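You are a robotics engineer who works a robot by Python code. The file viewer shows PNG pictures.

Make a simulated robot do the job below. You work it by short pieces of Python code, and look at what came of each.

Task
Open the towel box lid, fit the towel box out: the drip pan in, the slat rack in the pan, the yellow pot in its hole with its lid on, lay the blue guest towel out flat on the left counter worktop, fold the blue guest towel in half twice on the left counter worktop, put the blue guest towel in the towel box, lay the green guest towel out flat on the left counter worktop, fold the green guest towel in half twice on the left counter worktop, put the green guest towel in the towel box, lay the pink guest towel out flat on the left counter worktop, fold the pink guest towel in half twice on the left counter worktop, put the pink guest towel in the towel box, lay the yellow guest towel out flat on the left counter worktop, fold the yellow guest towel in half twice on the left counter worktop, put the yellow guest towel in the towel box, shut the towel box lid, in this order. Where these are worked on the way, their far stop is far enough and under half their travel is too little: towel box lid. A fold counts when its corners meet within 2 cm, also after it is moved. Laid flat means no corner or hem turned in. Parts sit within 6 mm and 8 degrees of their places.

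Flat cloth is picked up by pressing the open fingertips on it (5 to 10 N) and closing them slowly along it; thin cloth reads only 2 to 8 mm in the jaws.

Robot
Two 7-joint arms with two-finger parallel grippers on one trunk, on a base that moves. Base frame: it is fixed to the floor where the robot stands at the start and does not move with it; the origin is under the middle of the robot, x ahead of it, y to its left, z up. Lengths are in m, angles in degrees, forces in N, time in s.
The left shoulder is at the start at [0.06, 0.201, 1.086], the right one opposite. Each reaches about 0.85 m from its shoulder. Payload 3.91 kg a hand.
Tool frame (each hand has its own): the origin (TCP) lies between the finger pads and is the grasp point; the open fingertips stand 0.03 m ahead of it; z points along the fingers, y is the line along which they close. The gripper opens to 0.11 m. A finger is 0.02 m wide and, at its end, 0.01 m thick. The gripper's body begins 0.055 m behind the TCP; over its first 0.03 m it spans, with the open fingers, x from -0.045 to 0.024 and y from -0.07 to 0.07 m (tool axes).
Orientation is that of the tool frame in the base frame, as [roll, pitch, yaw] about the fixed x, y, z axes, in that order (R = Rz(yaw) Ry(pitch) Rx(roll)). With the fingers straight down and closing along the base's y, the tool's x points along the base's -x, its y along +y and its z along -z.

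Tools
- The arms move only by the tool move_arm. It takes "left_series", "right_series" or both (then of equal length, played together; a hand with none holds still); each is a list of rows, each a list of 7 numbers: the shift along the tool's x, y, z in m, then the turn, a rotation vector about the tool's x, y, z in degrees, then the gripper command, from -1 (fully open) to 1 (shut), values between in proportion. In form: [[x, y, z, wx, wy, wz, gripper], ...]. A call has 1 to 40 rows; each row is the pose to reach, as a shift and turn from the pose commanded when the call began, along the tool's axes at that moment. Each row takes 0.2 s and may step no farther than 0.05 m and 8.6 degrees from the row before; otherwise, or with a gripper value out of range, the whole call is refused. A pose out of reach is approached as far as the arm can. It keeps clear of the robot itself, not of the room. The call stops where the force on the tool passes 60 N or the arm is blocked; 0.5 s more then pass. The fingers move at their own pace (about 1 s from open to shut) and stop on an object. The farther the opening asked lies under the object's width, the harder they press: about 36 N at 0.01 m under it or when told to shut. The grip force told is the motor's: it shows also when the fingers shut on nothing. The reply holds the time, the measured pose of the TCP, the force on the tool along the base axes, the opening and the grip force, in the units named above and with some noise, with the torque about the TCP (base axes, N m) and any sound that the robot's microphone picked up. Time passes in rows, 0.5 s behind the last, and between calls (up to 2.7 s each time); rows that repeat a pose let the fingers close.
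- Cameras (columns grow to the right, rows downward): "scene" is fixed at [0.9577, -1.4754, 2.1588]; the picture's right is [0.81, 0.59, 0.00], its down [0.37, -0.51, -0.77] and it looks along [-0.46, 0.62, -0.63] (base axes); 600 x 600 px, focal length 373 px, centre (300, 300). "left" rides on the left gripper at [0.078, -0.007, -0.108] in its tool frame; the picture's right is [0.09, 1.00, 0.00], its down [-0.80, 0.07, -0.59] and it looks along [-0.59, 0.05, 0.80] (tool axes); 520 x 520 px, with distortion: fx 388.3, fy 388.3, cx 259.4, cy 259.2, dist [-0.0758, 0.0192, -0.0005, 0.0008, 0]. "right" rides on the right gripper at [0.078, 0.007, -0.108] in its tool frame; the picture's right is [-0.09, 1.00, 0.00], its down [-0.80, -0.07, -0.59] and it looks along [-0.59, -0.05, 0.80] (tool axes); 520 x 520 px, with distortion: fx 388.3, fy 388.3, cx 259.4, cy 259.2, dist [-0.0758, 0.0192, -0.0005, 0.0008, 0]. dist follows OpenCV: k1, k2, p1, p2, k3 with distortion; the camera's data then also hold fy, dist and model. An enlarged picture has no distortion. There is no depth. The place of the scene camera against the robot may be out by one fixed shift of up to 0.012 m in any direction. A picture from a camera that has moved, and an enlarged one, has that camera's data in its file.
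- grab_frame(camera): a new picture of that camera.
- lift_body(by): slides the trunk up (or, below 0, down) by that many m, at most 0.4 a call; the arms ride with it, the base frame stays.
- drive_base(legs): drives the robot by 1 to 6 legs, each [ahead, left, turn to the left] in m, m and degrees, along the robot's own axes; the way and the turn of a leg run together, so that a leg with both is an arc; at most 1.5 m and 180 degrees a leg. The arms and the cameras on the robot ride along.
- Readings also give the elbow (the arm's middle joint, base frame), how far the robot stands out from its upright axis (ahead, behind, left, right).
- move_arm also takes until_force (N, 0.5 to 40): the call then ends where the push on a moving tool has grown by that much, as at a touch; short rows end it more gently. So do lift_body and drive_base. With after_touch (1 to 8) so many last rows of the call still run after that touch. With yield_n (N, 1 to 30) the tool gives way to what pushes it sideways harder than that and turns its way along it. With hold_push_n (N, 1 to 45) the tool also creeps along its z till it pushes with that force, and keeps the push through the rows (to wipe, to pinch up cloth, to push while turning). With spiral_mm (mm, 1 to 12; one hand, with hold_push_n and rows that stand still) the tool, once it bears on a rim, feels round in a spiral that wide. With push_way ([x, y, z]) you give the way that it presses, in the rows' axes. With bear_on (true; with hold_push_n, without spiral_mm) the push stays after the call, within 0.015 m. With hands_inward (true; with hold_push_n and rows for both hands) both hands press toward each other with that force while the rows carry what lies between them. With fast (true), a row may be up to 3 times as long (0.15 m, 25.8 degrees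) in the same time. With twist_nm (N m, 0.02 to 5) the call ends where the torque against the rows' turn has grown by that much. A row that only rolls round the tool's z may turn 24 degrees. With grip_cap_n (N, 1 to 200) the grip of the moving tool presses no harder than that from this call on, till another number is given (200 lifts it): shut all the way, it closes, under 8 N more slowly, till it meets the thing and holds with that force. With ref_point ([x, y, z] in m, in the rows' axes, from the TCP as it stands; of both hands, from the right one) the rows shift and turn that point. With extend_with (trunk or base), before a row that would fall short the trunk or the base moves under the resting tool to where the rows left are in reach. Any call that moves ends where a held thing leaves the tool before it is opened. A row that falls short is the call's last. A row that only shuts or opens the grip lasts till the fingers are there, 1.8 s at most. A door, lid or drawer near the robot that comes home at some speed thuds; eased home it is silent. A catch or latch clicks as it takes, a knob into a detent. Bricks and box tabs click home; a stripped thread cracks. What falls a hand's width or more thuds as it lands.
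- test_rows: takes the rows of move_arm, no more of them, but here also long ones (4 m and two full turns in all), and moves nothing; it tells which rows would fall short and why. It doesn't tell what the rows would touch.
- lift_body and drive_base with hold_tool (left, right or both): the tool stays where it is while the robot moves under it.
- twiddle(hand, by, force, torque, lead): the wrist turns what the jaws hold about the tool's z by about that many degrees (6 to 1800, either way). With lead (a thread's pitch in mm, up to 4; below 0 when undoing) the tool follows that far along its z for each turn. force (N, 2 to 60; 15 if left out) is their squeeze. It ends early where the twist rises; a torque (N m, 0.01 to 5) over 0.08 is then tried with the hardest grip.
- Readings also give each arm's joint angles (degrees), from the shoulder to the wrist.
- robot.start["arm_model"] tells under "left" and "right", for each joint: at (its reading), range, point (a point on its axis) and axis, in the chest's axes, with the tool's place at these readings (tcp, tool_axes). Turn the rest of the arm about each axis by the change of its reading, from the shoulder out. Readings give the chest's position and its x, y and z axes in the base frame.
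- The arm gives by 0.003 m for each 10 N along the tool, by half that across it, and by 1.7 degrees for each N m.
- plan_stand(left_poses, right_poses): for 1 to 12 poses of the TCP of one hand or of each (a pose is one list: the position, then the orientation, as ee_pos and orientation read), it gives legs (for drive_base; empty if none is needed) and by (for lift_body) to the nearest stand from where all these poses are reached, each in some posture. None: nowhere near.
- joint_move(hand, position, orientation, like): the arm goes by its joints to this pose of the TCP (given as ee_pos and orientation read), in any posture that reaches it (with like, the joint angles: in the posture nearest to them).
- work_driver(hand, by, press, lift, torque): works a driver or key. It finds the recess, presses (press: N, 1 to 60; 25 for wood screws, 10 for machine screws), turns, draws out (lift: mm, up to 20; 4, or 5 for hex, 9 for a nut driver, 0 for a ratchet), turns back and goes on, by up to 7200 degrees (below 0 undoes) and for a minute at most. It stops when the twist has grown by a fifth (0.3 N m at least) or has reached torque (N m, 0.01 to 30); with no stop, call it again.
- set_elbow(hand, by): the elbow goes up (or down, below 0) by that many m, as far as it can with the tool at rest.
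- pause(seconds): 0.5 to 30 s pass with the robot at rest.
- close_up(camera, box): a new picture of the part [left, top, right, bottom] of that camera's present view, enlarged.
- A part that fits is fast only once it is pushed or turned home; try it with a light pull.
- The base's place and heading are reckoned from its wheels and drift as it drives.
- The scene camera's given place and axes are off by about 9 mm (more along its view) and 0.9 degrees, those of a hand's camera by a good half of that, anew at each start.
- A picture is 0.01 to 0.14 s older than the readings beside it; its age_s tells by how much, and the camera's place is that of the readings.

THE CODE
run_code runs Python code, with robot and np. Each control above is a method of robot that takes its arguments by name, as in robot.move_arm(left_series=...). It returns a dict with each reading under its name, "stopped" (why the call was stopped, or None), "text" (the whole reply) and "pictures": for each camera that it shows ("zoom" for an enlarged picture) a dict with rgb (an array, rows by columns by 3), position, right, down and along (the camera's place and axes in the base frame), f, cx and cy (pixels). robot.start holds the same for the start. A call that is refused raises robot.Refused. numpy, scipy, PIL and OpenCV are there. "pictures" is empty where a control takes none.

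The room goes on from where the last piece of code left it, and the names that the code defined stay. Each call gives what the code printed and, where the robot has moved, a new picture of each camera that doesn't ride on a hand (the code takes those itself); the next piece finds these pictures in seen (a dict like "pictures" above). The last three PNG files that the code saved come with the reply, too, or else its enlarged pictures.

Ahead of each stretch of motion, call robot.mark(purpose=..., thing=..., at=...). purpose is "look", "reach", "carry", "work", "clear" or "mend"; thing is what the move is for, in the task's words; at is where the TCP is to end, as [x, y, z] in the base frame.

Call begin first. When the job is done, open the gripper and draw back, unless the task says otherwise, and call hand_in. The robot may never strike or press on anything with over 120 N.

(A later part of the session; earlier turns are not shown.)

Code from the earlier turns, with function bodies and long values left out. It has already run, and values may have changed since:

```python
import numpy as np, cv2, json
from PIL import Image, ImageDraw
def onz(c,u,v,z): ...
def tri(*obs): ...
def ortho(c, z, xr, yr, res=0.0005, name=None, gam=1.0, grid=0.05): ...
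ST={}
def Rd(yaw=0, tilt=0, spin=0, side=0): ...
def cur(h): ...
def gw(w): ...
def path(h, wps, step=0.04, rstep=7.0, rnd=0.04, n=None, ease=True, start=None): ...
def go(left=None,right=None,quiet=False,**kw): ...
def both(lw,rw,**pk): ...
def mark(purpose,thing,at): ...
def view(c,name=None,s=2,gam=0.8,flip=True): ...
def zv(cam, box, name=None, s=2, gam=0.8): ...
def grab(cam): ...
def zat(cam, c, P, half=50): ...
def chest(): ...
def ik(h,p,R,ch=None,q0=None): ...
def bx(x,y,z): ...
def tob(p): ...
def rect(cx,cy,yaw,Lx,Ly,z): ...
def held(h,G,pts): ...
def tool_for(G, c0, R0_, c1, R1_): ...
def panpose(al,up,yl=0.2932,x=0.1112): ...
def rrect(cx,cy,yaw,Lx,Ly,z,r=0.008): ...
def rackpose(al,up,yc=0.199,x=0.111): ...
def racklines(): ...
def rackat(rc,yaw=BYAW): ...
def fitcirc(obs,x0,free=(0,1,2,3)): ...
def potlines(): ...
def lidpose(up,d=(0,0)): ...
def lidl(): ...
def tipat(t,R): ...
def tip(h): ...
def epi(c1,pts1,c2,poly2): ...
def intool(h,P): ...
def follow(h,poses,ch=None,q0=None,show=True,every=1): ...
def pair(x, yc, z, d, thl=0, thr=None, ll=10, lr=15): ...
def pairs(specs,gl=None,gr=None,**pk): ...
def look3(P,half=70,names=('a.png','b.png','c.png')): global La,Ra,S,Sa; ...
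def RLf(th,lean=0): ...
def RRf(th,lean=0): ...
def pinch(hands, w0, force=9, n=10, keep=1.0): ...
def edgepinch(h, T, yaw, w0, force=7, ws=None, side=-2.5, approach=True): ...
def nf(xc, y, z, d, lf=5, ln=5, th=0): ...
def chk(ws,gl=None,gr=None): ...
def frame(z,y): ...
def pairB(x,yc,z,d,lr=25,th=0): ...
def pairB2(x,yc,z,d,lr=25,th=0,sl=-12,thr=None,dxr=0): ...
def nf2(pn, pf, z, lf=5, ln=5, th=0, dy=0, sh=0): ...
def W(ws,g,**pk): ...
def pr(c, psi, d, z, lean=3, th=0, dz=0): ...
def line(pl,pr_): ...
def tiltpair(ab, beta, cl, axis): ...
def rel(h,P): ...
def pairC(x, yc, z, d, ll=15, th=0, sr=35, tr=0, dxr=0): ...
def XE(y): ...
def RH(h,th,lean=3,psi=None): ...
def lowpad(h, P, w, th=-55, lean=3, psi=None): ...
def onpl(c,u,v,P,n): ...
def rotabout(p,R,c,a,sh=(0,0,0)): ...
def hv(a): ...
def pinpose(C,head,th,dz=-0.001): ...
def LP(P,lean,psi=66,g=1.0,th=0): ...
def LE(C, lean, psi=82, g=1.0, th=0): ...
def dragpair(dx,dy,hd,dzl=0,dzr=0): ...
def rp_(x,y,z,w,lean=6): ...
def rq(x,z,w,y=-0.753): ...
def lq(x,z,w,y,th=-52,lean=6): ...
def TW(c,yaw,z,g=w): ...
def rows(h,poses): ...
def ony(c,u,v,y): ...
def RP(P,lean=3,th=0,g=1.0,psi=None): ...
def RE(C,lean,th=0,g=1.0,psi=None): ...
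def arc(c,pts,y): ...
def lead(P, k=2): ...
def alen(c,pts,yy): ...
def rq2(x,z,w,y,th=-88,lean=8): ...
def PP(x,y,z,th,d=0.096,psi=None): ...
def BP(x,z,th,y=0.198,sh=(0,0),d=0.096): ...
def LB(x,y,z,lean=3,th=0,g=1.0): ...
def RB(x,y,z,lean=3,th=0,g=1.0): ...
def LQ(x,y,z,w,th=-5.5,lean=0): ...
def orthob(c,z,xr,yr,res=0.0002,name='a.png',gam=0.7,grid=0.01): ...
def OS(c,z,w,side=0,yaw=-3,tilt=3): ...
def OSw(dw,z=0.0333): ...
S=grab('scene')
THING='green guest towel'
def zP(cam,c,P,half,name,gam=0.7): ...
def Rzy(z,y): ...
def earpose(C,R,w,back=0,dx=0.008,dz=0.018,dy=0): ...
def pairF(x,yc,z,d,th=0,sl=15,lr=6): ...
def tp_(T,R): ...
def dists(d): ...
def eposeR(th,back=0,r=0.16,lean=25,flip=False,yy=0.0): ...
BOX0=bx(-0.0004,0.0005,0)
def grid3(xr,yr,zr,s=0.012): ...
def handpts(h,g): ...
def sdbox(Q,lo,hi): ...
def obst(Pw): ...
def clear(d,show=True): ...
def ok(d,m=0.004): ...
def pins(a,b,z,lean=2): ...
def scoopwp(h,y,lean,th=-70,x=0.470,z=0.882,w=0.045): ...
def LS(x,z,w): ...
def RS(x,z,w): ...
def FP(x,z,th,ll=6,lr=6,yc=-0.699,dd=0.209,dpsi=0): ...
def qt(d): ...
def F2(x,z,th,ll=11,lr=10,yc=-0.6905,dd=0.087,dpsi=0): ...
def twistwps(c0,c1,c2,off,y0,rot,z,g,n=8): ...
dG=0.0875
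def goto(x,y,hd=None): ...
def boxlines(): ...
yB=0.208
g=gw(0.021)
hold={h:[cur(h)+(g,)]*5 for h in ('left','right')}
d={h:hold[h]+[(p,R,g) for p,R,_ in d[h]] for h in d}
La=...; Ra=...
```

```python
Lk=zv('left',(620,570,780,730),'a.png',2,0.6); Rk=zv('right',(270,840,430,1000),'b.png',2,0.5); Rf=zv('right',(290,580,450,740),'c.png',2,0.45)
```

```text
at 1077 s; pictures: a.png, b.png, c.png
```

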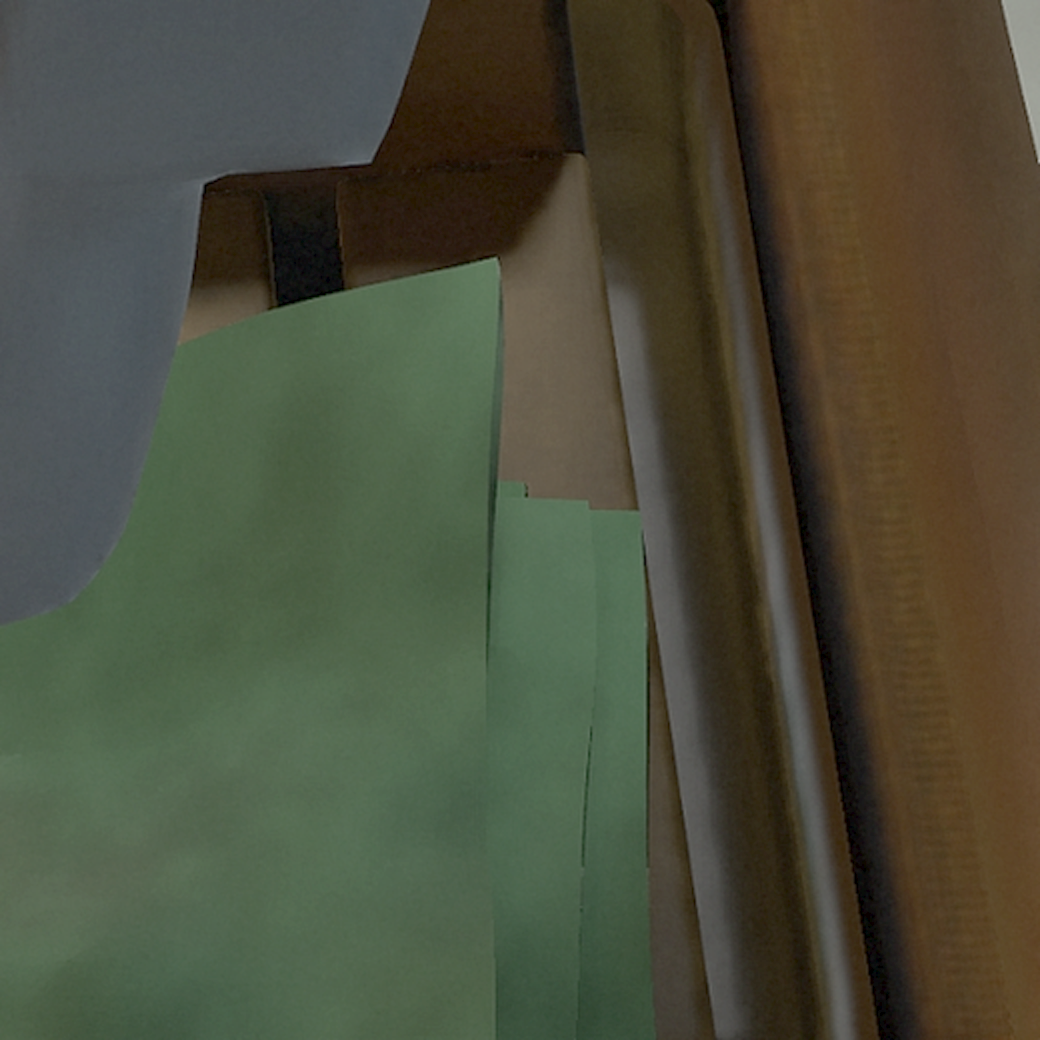

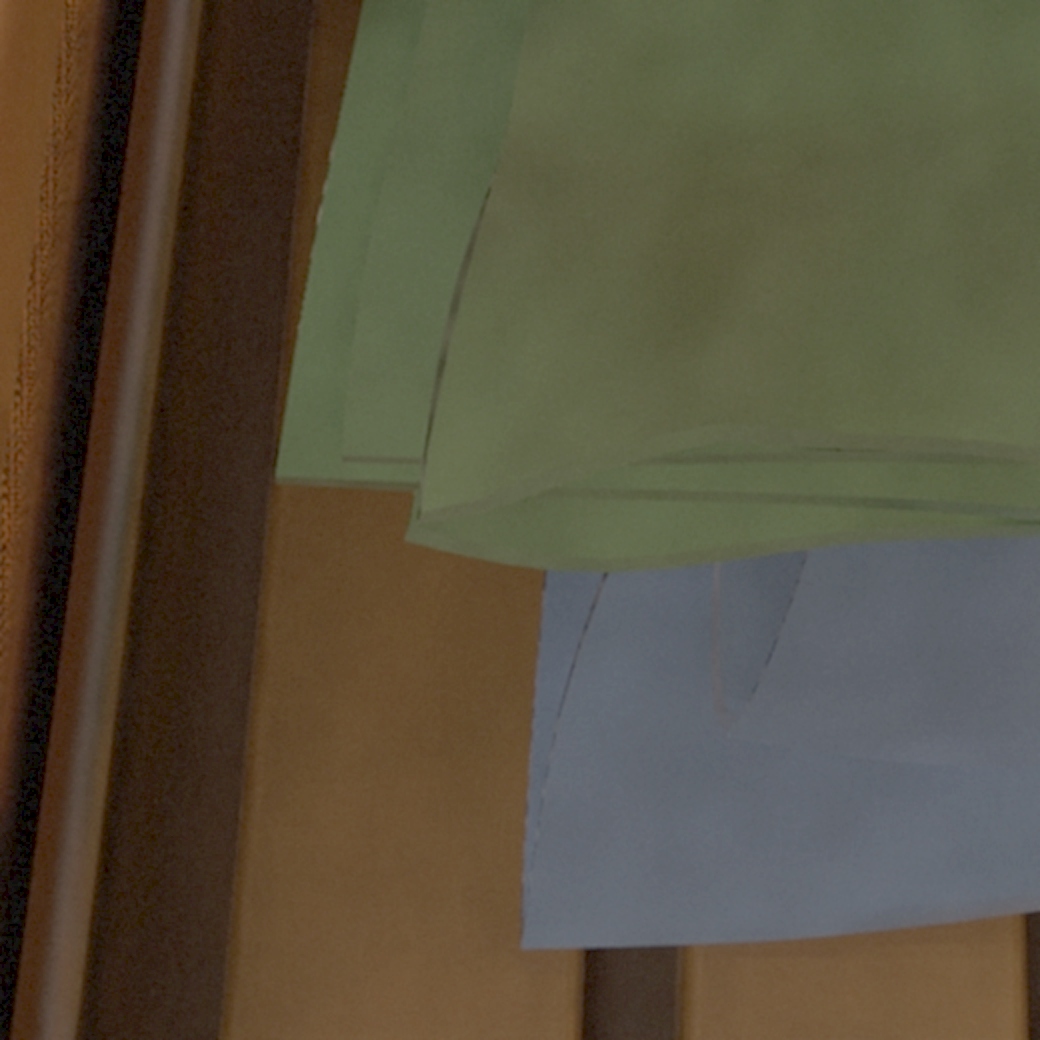

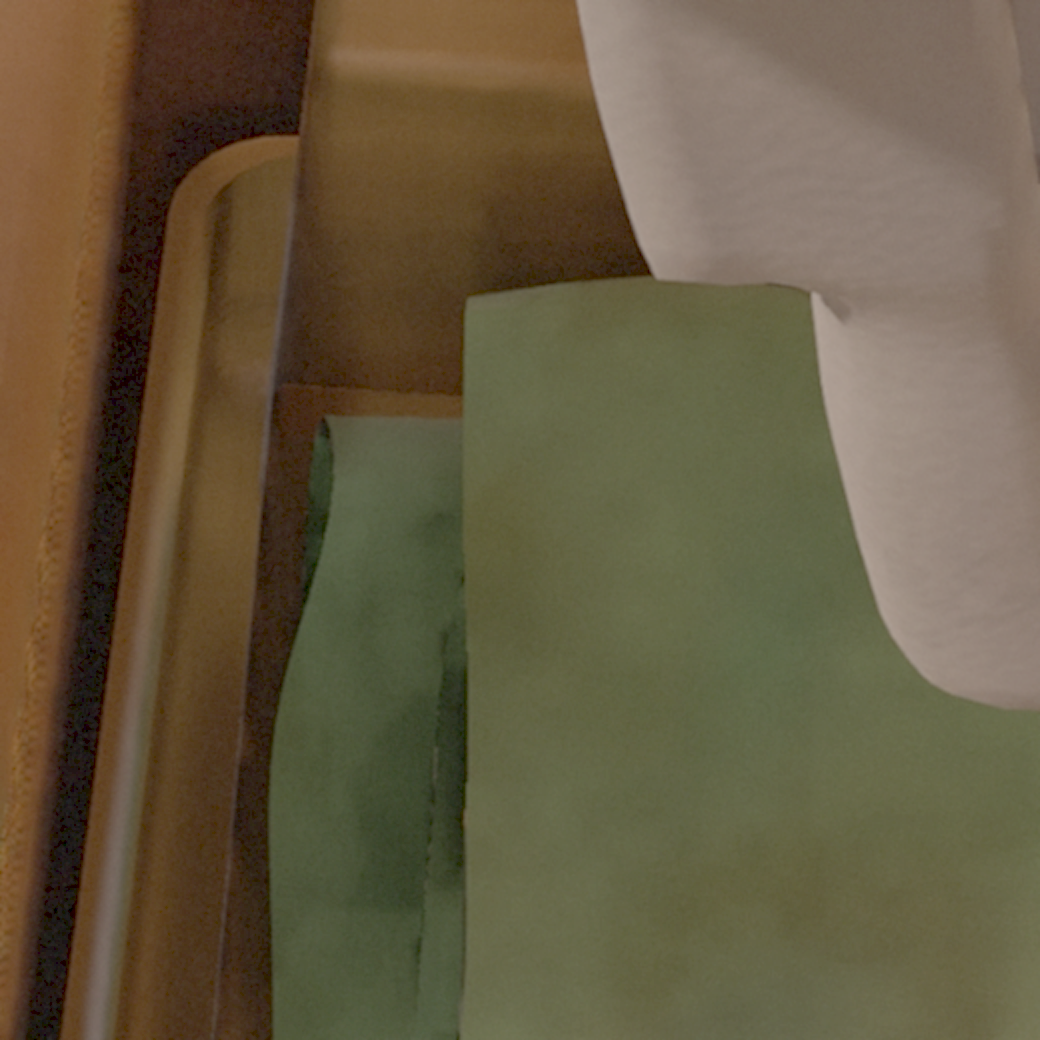

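```python
K={}
for n,a,b in (('A',(498,259),(420,517)),('B',(588,501),(344,457)),('C',(640,511),(276,481)),('D',(525,484),(406,540))):
    P,e=tri((Lk,)+a,(Rk,)+b); K[n]=P; print(n,tob(P),e)
import itertools
for a,b in itertools.combinations('ABCD',2): print(a,b,round(np.linalg.norm(K[a]-K[b])*1000,1),round(np.linalg.norm((K[a]-K[b])[:2])*1000,1))
print('Ft',tob(tri((La,717,905),(Rf,466,298))[0]),'Fb',tob(tri((La,742,926),(Rf,322,420))[0]))
print('fold L',tob(tri((La,376,922),(Ra,627,655))[0]),'fold R',tob(onz(Ra,680,908,BOX0[2]+0.06)))
```

```text
A [0.0282 0.1483 0.059 ] [0.0001, 0.0001]
B [0.0248 0.1565 0.0443] [0.0003, 0.0003]
C [0.0216 0.1561 0.0423] [0.0002, 0.0002]
D [0.0285 0.1531 0.0423] [0.0001, 0.0001]
A B 17.2 8.9
A C 19.6 10.2
A D 17.4 4.8
B C 3.8 3.2
B D 5.4 5.0
C D 7.5 7.5
Ft [0.0332 0.2644 0.0566] Fb [0.0259 0.2655 0.0417]
fold L [0.1501 0.263  0.0485] fold R [0.1431 0.1486 0.06  ]
at 1077 s; pictures: none, as the robot has not moved
```

```python
print('blue Fb',tob(onz(Rk,524,946,BOX0[2]+0.034)),'Ft',tob(onz(Rk,727,720,BOX0[2]+0.043)))
THING='pink guest towel'
S=grab('scene')
Sp=view(zat('scene',S,[1.03,-0.52,0.94],30),'a.png',2,0.6,flip=False)
Sy=view(zat('scene',S,[1.04,-0.70,0.94],34),'b.png',2,0.6,flip=False)
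ortho(Sp,0.925,(0.92,1.14),(-0.62,-0.42),0.00022,'c.png',0.6,0.02)
```

```text
blue Fb [0.0362 0.1364 0.034 ] Ft [0.0452 0.1437 0.043 ]
at 1077 s; pictures: a.png, b.png, c.png
```

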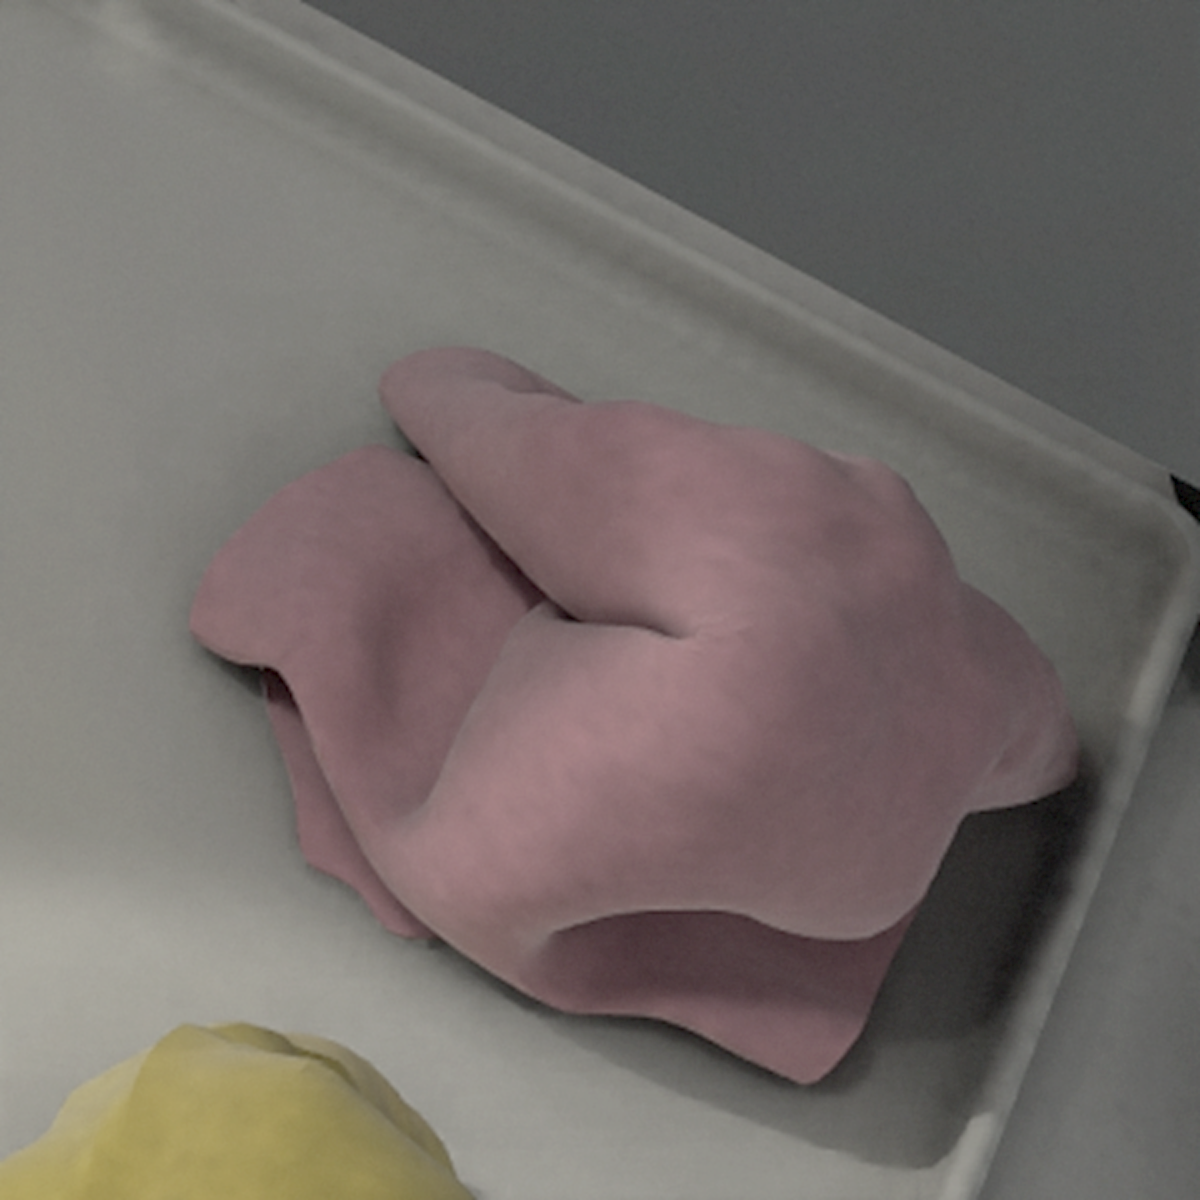

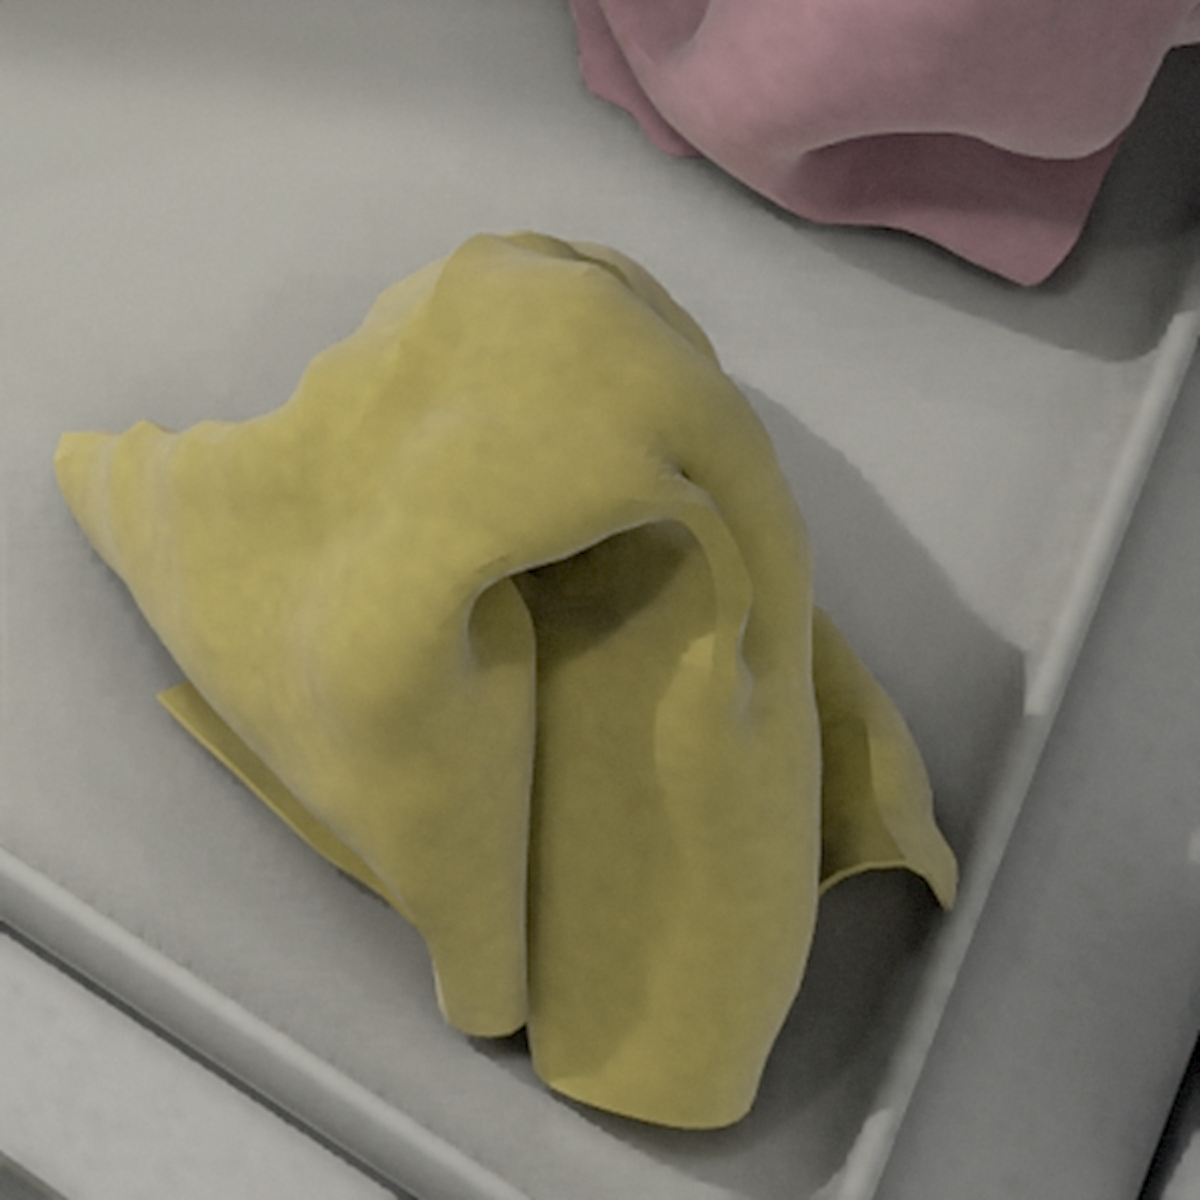

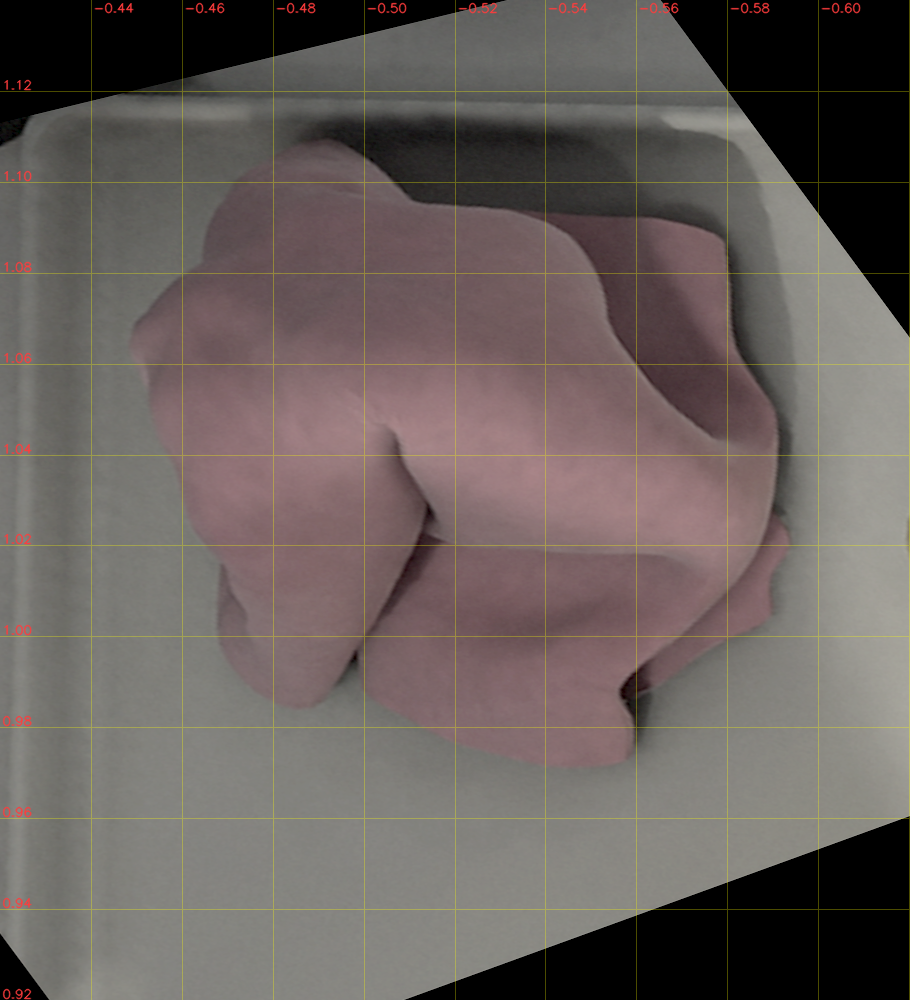

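```python
Rr=RH('right',-45,10,113)
tgt=tp_([0.865,-0.625,1.02],Rr)
mark('reach',THING,tgt[0])
goto(0.22,-0.742)
Rl=Rd(-35,45,-55)
lw=[tp_([0.575,-0.44,1.13],RH('left',-22,12))+(gw(0.03),),tp_([0.56,-0.53,1.15],RH('left',-35,20))+(gw(0.03),)]
rw=[tp_([0.64,-0.60,1.11],RH('right',-25,10,97))+(gw(0.03),),tp_([0.76,-0.655,1.07],RH('right',-38,10,108))+(gw(0.03),),tgt+(gw(0.03),)]
d=both(lw,rw,step=0.035)
print(len(d['left']))
if ok(d):
    go(**d)
    Ra=view(grab('right'),'b.png',2,0.6)
    Rp=zP('right',Ra,[1.02,-0.53,0.935],260,'a.png',0.6)
    print(ST['left_elbow'],ST['right_elbow'])
```

```text
t=1078.2 stop=None
 l p=[0.598, -0.3644, 1.1215] o=[164.7, 10.7, 85.1] F=[0.3, 0.0, 0.6] M=[0.01, 0.03, -0.01] w=0.0209 gf=0.0 q=[-12.6, -5.6, -37.9, 102.0, -5.0, 65.3, -118.3]
 r p=[0.5938, -0.4731, 1.122] o=[-164.7, 9.7, -89.6] F=[0.4, 0.4, -0.3] M=[-0.06, 0.07, -0.02] w=0.0212 gf=0.0 q=[-75.4, 56.9, -24.9, 60.3, 3.3, 66.4, -34.2]
[0.2242, -0.7459, -2.1] [0.4, 0.29, 0.52, 0.29] [0.2222, -0.7425, 1.0863]
13
clearance mm: all over 25
every row is in reach
t=1081.3 stop=None
 l p=[0.5441, -0.5194, 1.1734] o=[143.4, 16.2, 75.8] F=[0.1, 0.3, 0.7] M=[0.0, 0.05, -0.01] w=0.0281 gf=0.0 q=[-18.7, -31.1, -13.3, 124.7, -7.9, 53.0, -94.5]
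 r p=[0.848, -0.6378, 1.0408] o=[-134.7, 7.0, -60.1] F=[0.6, 0.7, -0.4] M=[-0.07, 0.06, -0.05] w=0.0302 gf=0.1 q=[-34.2, 53.2, -7.4, 75.2, -6.8, 16.7, -87.9]
  >> left joints allow a turn about the tool's z of: [140.0, -290.0] | right joints allow a turn about the tool's z of: [310.0, -120.0]
[0.129, -0.387, 1.34] [0.5, -0.882, 1.329]
at 1081 s; pictures: scene, b.png, a.png
```

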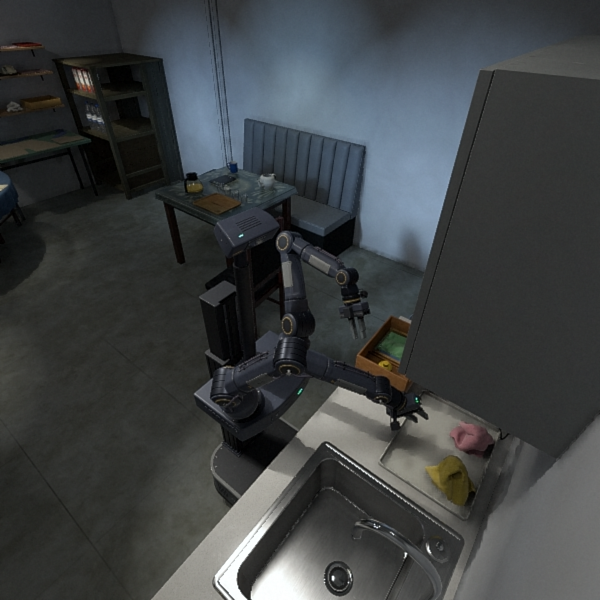

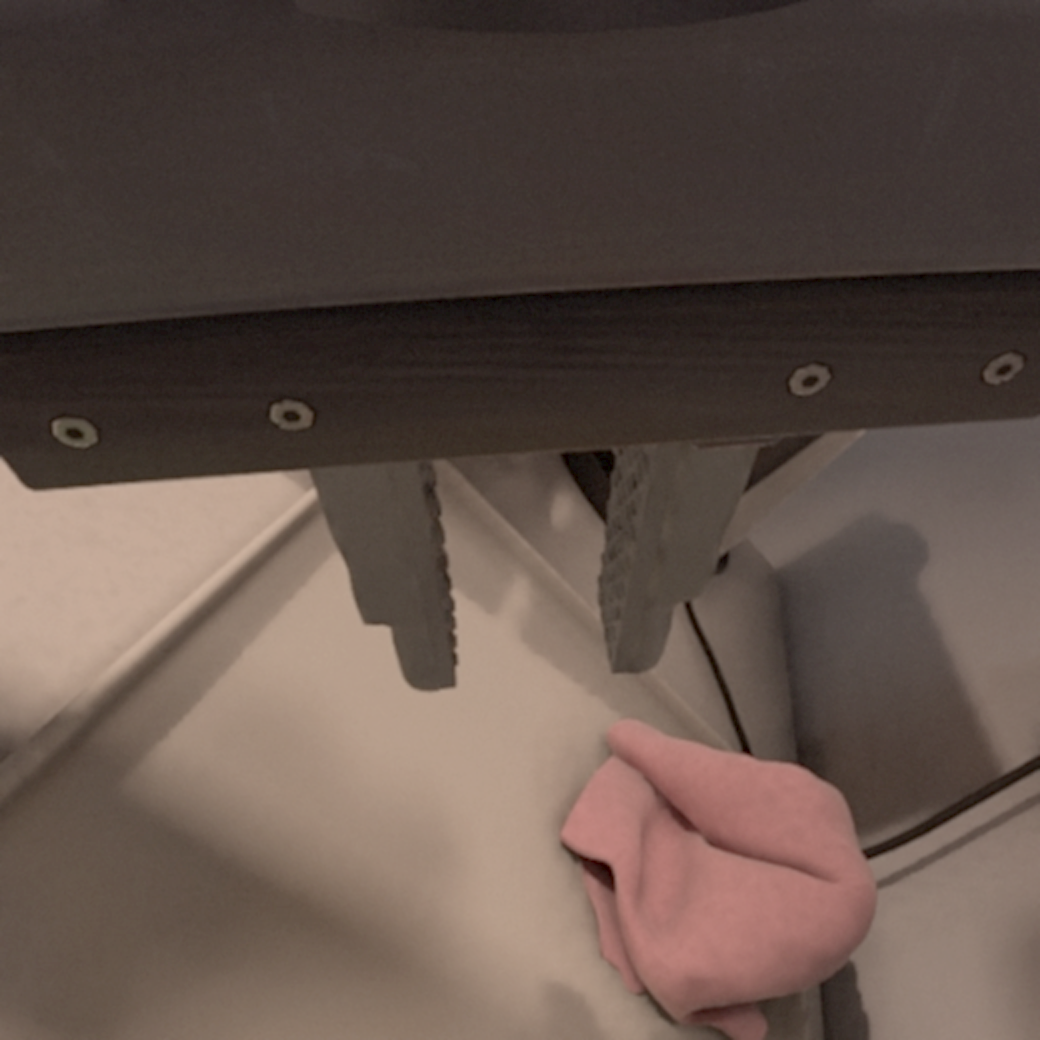

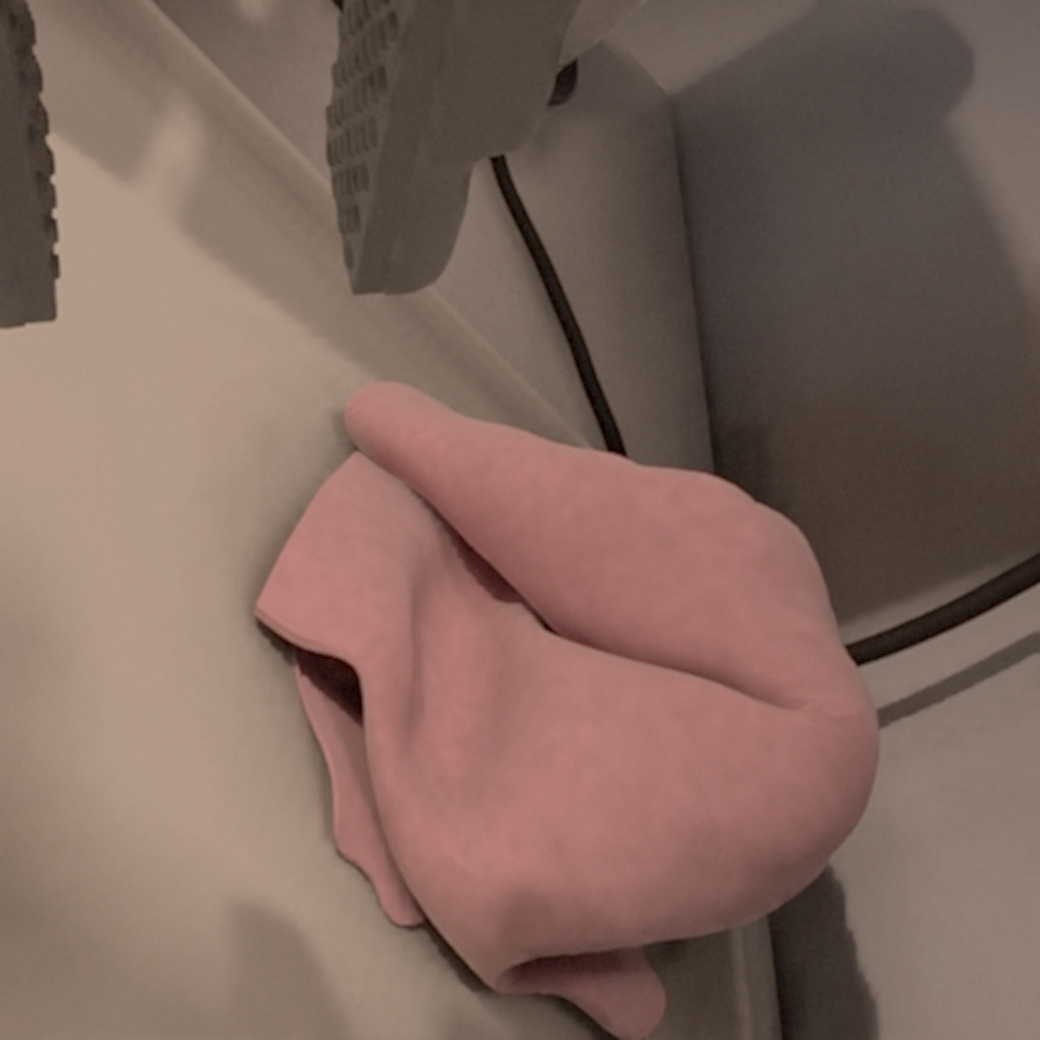

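```python
Rq=zv('right',(520,790,740,1010),None,2,0.6)
Image.fromarray((255*(Rq['rgb']/255.)**0.7).astype(np.uint8)).rotate(90).save('a.png')
Rq2=zv('right',(540,800,640,900),'b.png',2,0.7)
Sq=view(zat('scene',S,[0.99,-0.56,0.925],13),'c.png',2,0.7,flip=False)
for n,a,b in (('p1',(257,612),(192,625)),('p2',(340,850),(305,860)),('p3',(400,922),(405,936)),('p4',(355,665),(275,668)),('p5',(348,410),(380,390))):
    print(n,tri((Rp,)+a,(Sp,)+b),onz(Rp,*a,0.916))
```

```text
p1 (array([ 0.9731, -0.5436,  0.9082]), [0.0003, 0.0003]) [ 0.9669 -0.5515  0.916 ]
p2 (array([ 1.005 , -0.5755,  0.9064]), [0.0004, 0.0004]) [ 0.9961 -0.5835  0.916 ]
p3 (array([ 1.0241, -0.5783,  0.9051]), [0.0005, 0.0005]) [ 1.0129 -0.5872  0.916 ]
p4 (array([ 0.9877, -0.5535,  0.9231]), [0.0009, 0.0009]) [ 0.9947 -0.5443  0.916 ]
p5 (array([ 0.9846, -0.4787,  0.9143]), [0.0012, 0.0012]) [ 0.983  -0.4793  0.916 ]
at 1081 s; pictures: a.png, b.png, c.png
```

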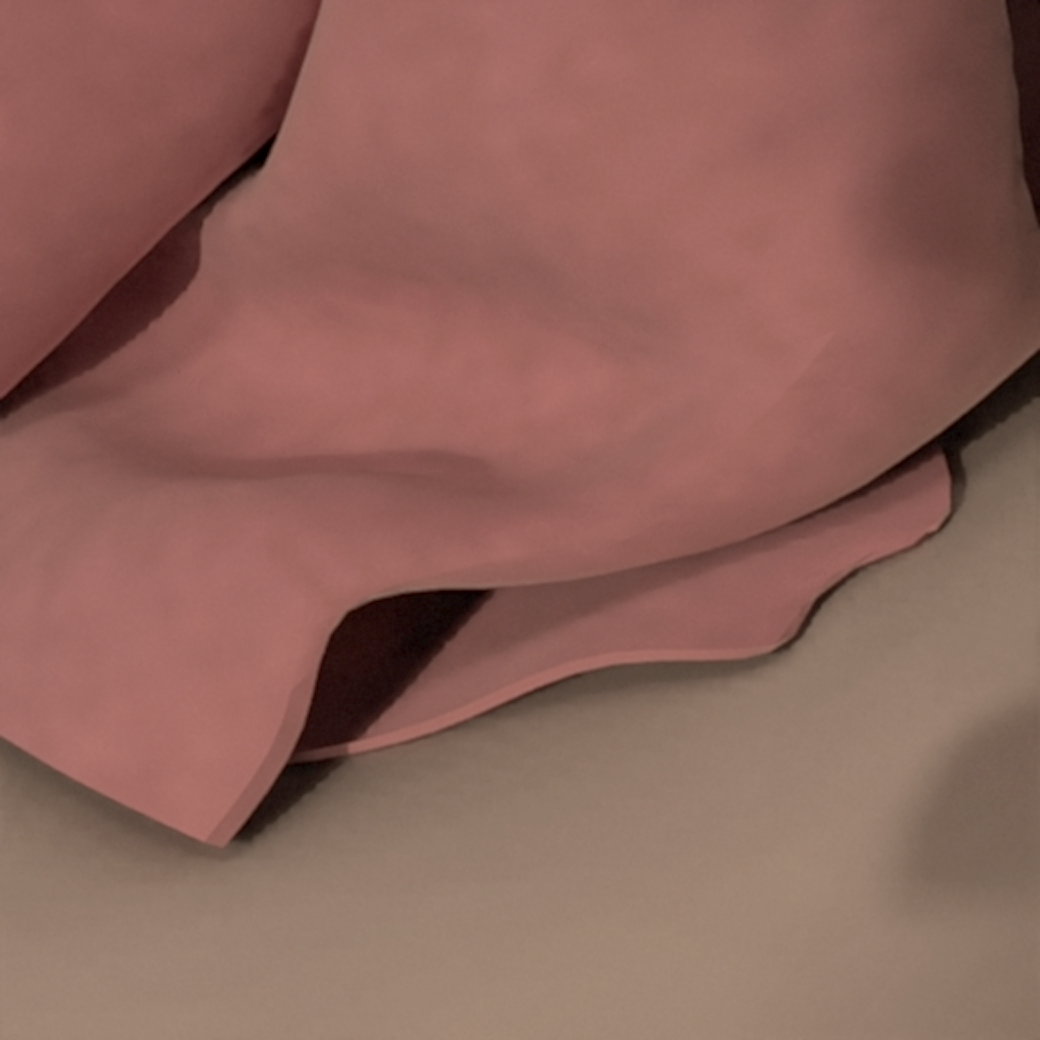

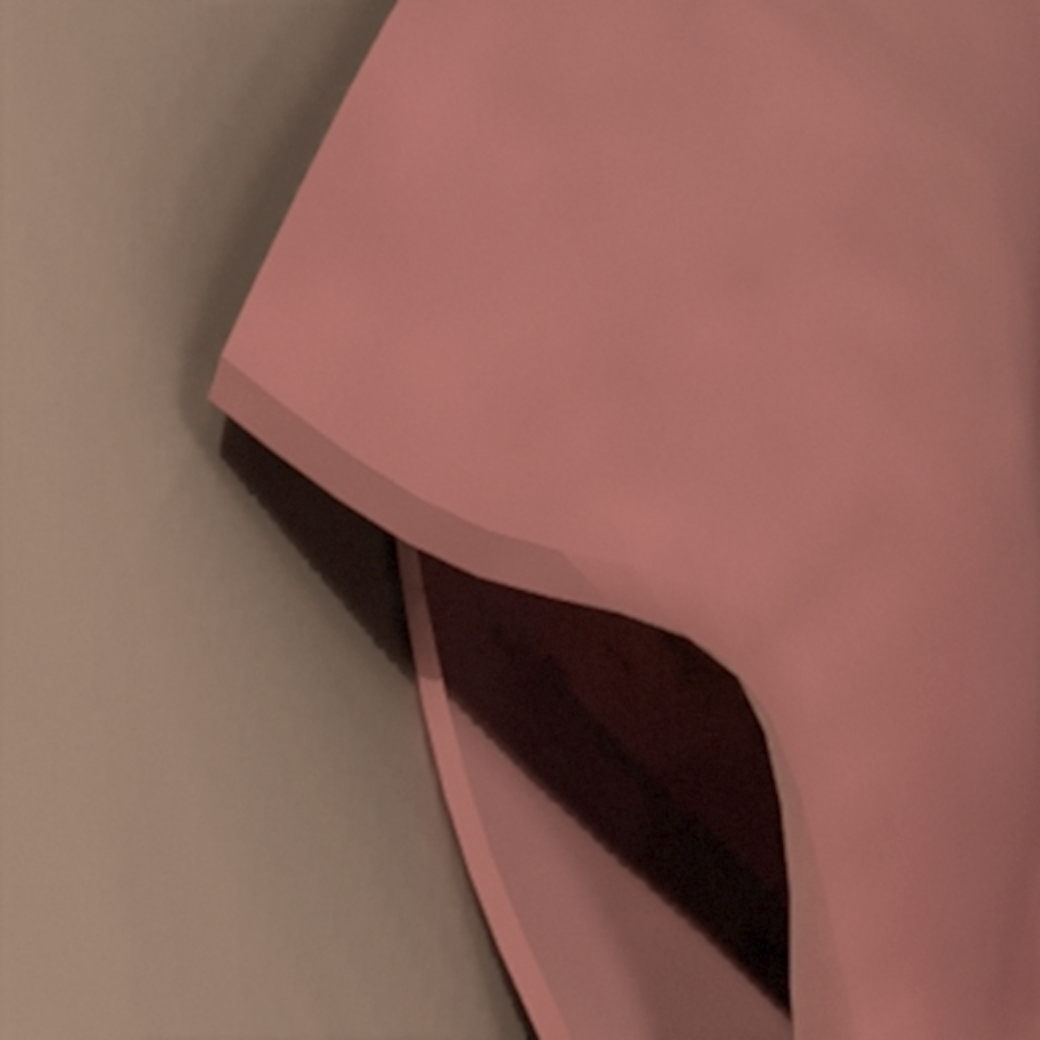

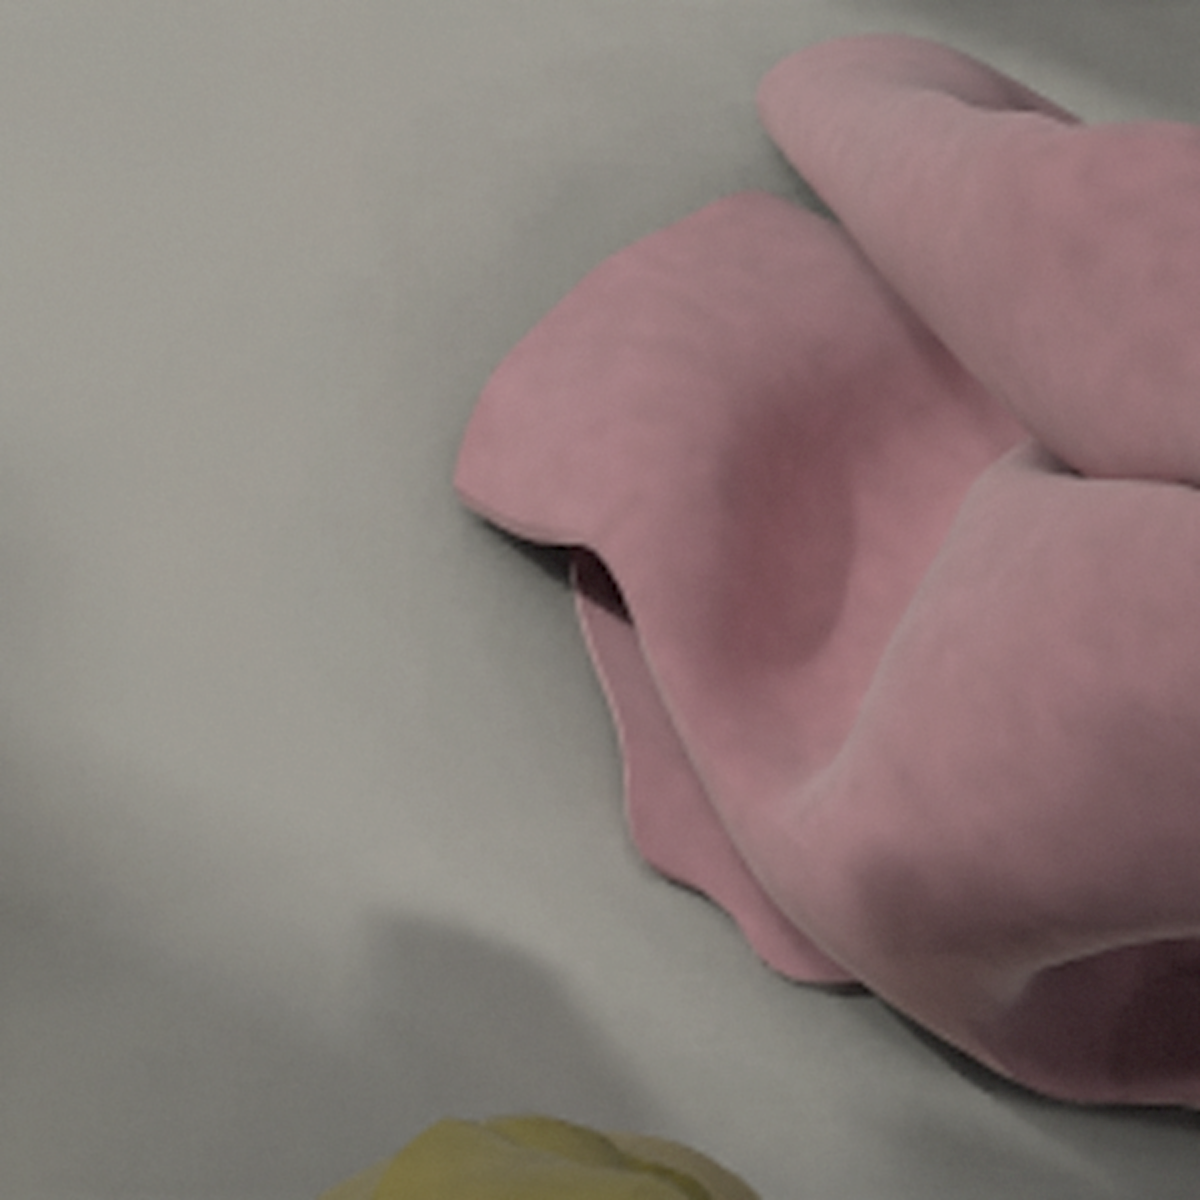

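```python
SO=np.array([-0.007,-0.007,0.008])
for n,a,b in (('g1',(362,452),(430,462)),('g3',(530,605),(545,600)),('g4',(555,633),(575,618)),('g5',(810,708),(690,637))):
    P,e=tri((Rp,)+a,(Sp,)+b); print(n,P+SO,e)
# silhouette of the roll
for z in (0.925,0.94,0.955): print(z,[ (onz(Sp,u,v,z)).round(3) for u,v in ((380,390),(460,347),(520,440),(600,470))])
Rg=Rd(33,56,180)
for base in ((0.224,-0.746),(0.245,-0.68),(0.25,-0.66)):
    cp,cR=chest(); ch=(cp+np.array([base[0]-0.2242,base[1]+0.7459,0]),cR)
    q,e,pts=ik('right',*tp_([1.012,-0.487,0.935],Rg),ch=ch); print(base,q.round(),round(e,1),pts[3].round(3),pts[5].round(3))
```

```text
g1 [ 0.9894 -0.4884  0.9162] [0.0029, 0.0029]
g3 [ 1.0145 -0.5294  0.9472] [0.0019, 0.0019]
g4 [ 1.0201 -0.5325  0.9495] [0.001, 0.001]
g5 [ 1.0343 -0.5602  0.9959] [0.0013, 0.0013]
0.925 [array([ 0.985, -0.489,  0.925]), array([ 0.994, -0.471,  0.925]), array([ 1.009, -0.484,  0.925]), array([ 1.023, -0.481,  0.925])]
0.94 [array([ 0.985, -0.501,  0.94 ]), array([ 0.994, -0.483,  0.94 ]), array([ 1.009, -0.496,  0.94 ]), array([ 1.022, -0.493,  0.94 ])]
0.955 [array([ 0.984, -0.513,  0.955]), array([ 0.993, -0.495,  0.955]), array([ 1.008, -0.508,  0.955]), array([ 1.021, -0.505,  0.955])]
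(0.224, -0.746) [ -29.  102.   61.    8.  -89.   27. -169.] 24.5 [ 0.569 -0.785  1.074] [ 0.821 -0.602  1.055]
(0.245, -0.68) [ -23.   87.   15.   32.  -44.   19. -169.] 0.0 [ 0.607 -0.772  1.15 ] [ 0.849 -0.593  1.066]
(0.25, -0.66) [ -23.   83.   10.   39.  -40.   14. -168.] 0.0 [ 0.611 -0.765  1.173] [ 0.849 -0.593  1.066]
at 1081 s; pictures: none, as the robot has not moved
```

```python
Rg=Rd(30,60,0)
Tg=np.array([1.046,-0.553,0.972])
cp,cR=chest(); ch=(cp+np.array([0.245-0.2242,-0.70+0.7459,0]),cR)
q,e,pts=ik('right',*tp_(Tg,Rg),ch=ch); print(q.round(),round(e,1),pts[3].round(3),pts[5].round(3))
mark('reach',THING,tipat(Tg,Rg))
goto(0.245,-0.70)
Tp=Tg-0.075*Rg[:,2]
d=dict(right=path('right',[tp_(Tp,Rg)+(gw(0.075),)],step=0.02,rstep=8))
dx=dict(right=path('right',[tp_(Tp,Rg)+(gw(0.075),),tp_(Tg,Rg)+(gw(0.075),)],step=0.02,rstep=8)); ok(dx)
if ok(d):
    go(**d)
    Ra=view(grab('right'),'b.png',2,0.6)
    S=grab('scene'); Sa=view(zat('scene',S,[1.0,-0.57,0.97],45),'a.png',2,0.6,flip=False)
    print(ST['right_elbow'])
```

```text
[-28.  84. -17.  31.  21.  15. -24.] 0.0 [ 0.595 -0.774  1.175] [ 0.87  -0.655  1.089]
t=1082.6 stop=None
 l p=[0.5651, -0.4724, 1.1728] o=[143.4, 16.3, 75.8] F=[0.0, 0.3, 0.5] M=[0.01, 0.03, -0.02] w=0.0281 gf=0.0 q=[-18.7, -31.1, -13.5, 124.7, -7.9, 53.0, -94.7]
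 r p=[0.8687, -0.5913, 1.0404] o=[-134.7, 6.9, -60.2] F=[0.9, 0.8, -0.9] M=[-0.05, 0.05, -0.03] w=0.0302 gf=0.0 q=[-34.3, 53.3, -7.5, 75.2, -6.8, 16.7, -87.9]
[0.2435, -0.7, -2.0] [0.66, 0.29, 0.42, 0.3] [0.2432, -0.6966, 1.0868]
clearance mm: all over 25
every row is in reach
clearance mm: all over 25
every row is in reach
t=1085.7 stop=None
 r p=[0.9668, -0.5987, 1.0241] o=[179.6, 60.1, -150.4] F=[0.7, 0.7, -0.8] M=[-0.02, 0.01, -0.06] w=0.0763 gf=0.0 q=[-29.4, 65.6, -10.2, 60.8, 29.9, 3.4, -40.9]
  >> right joints allow a turn about the tool's z of: [250.0, -220.0]
[0.565, -0.817, 1.27]
at 1086 s; pictures: scene, b.png, a.png
```

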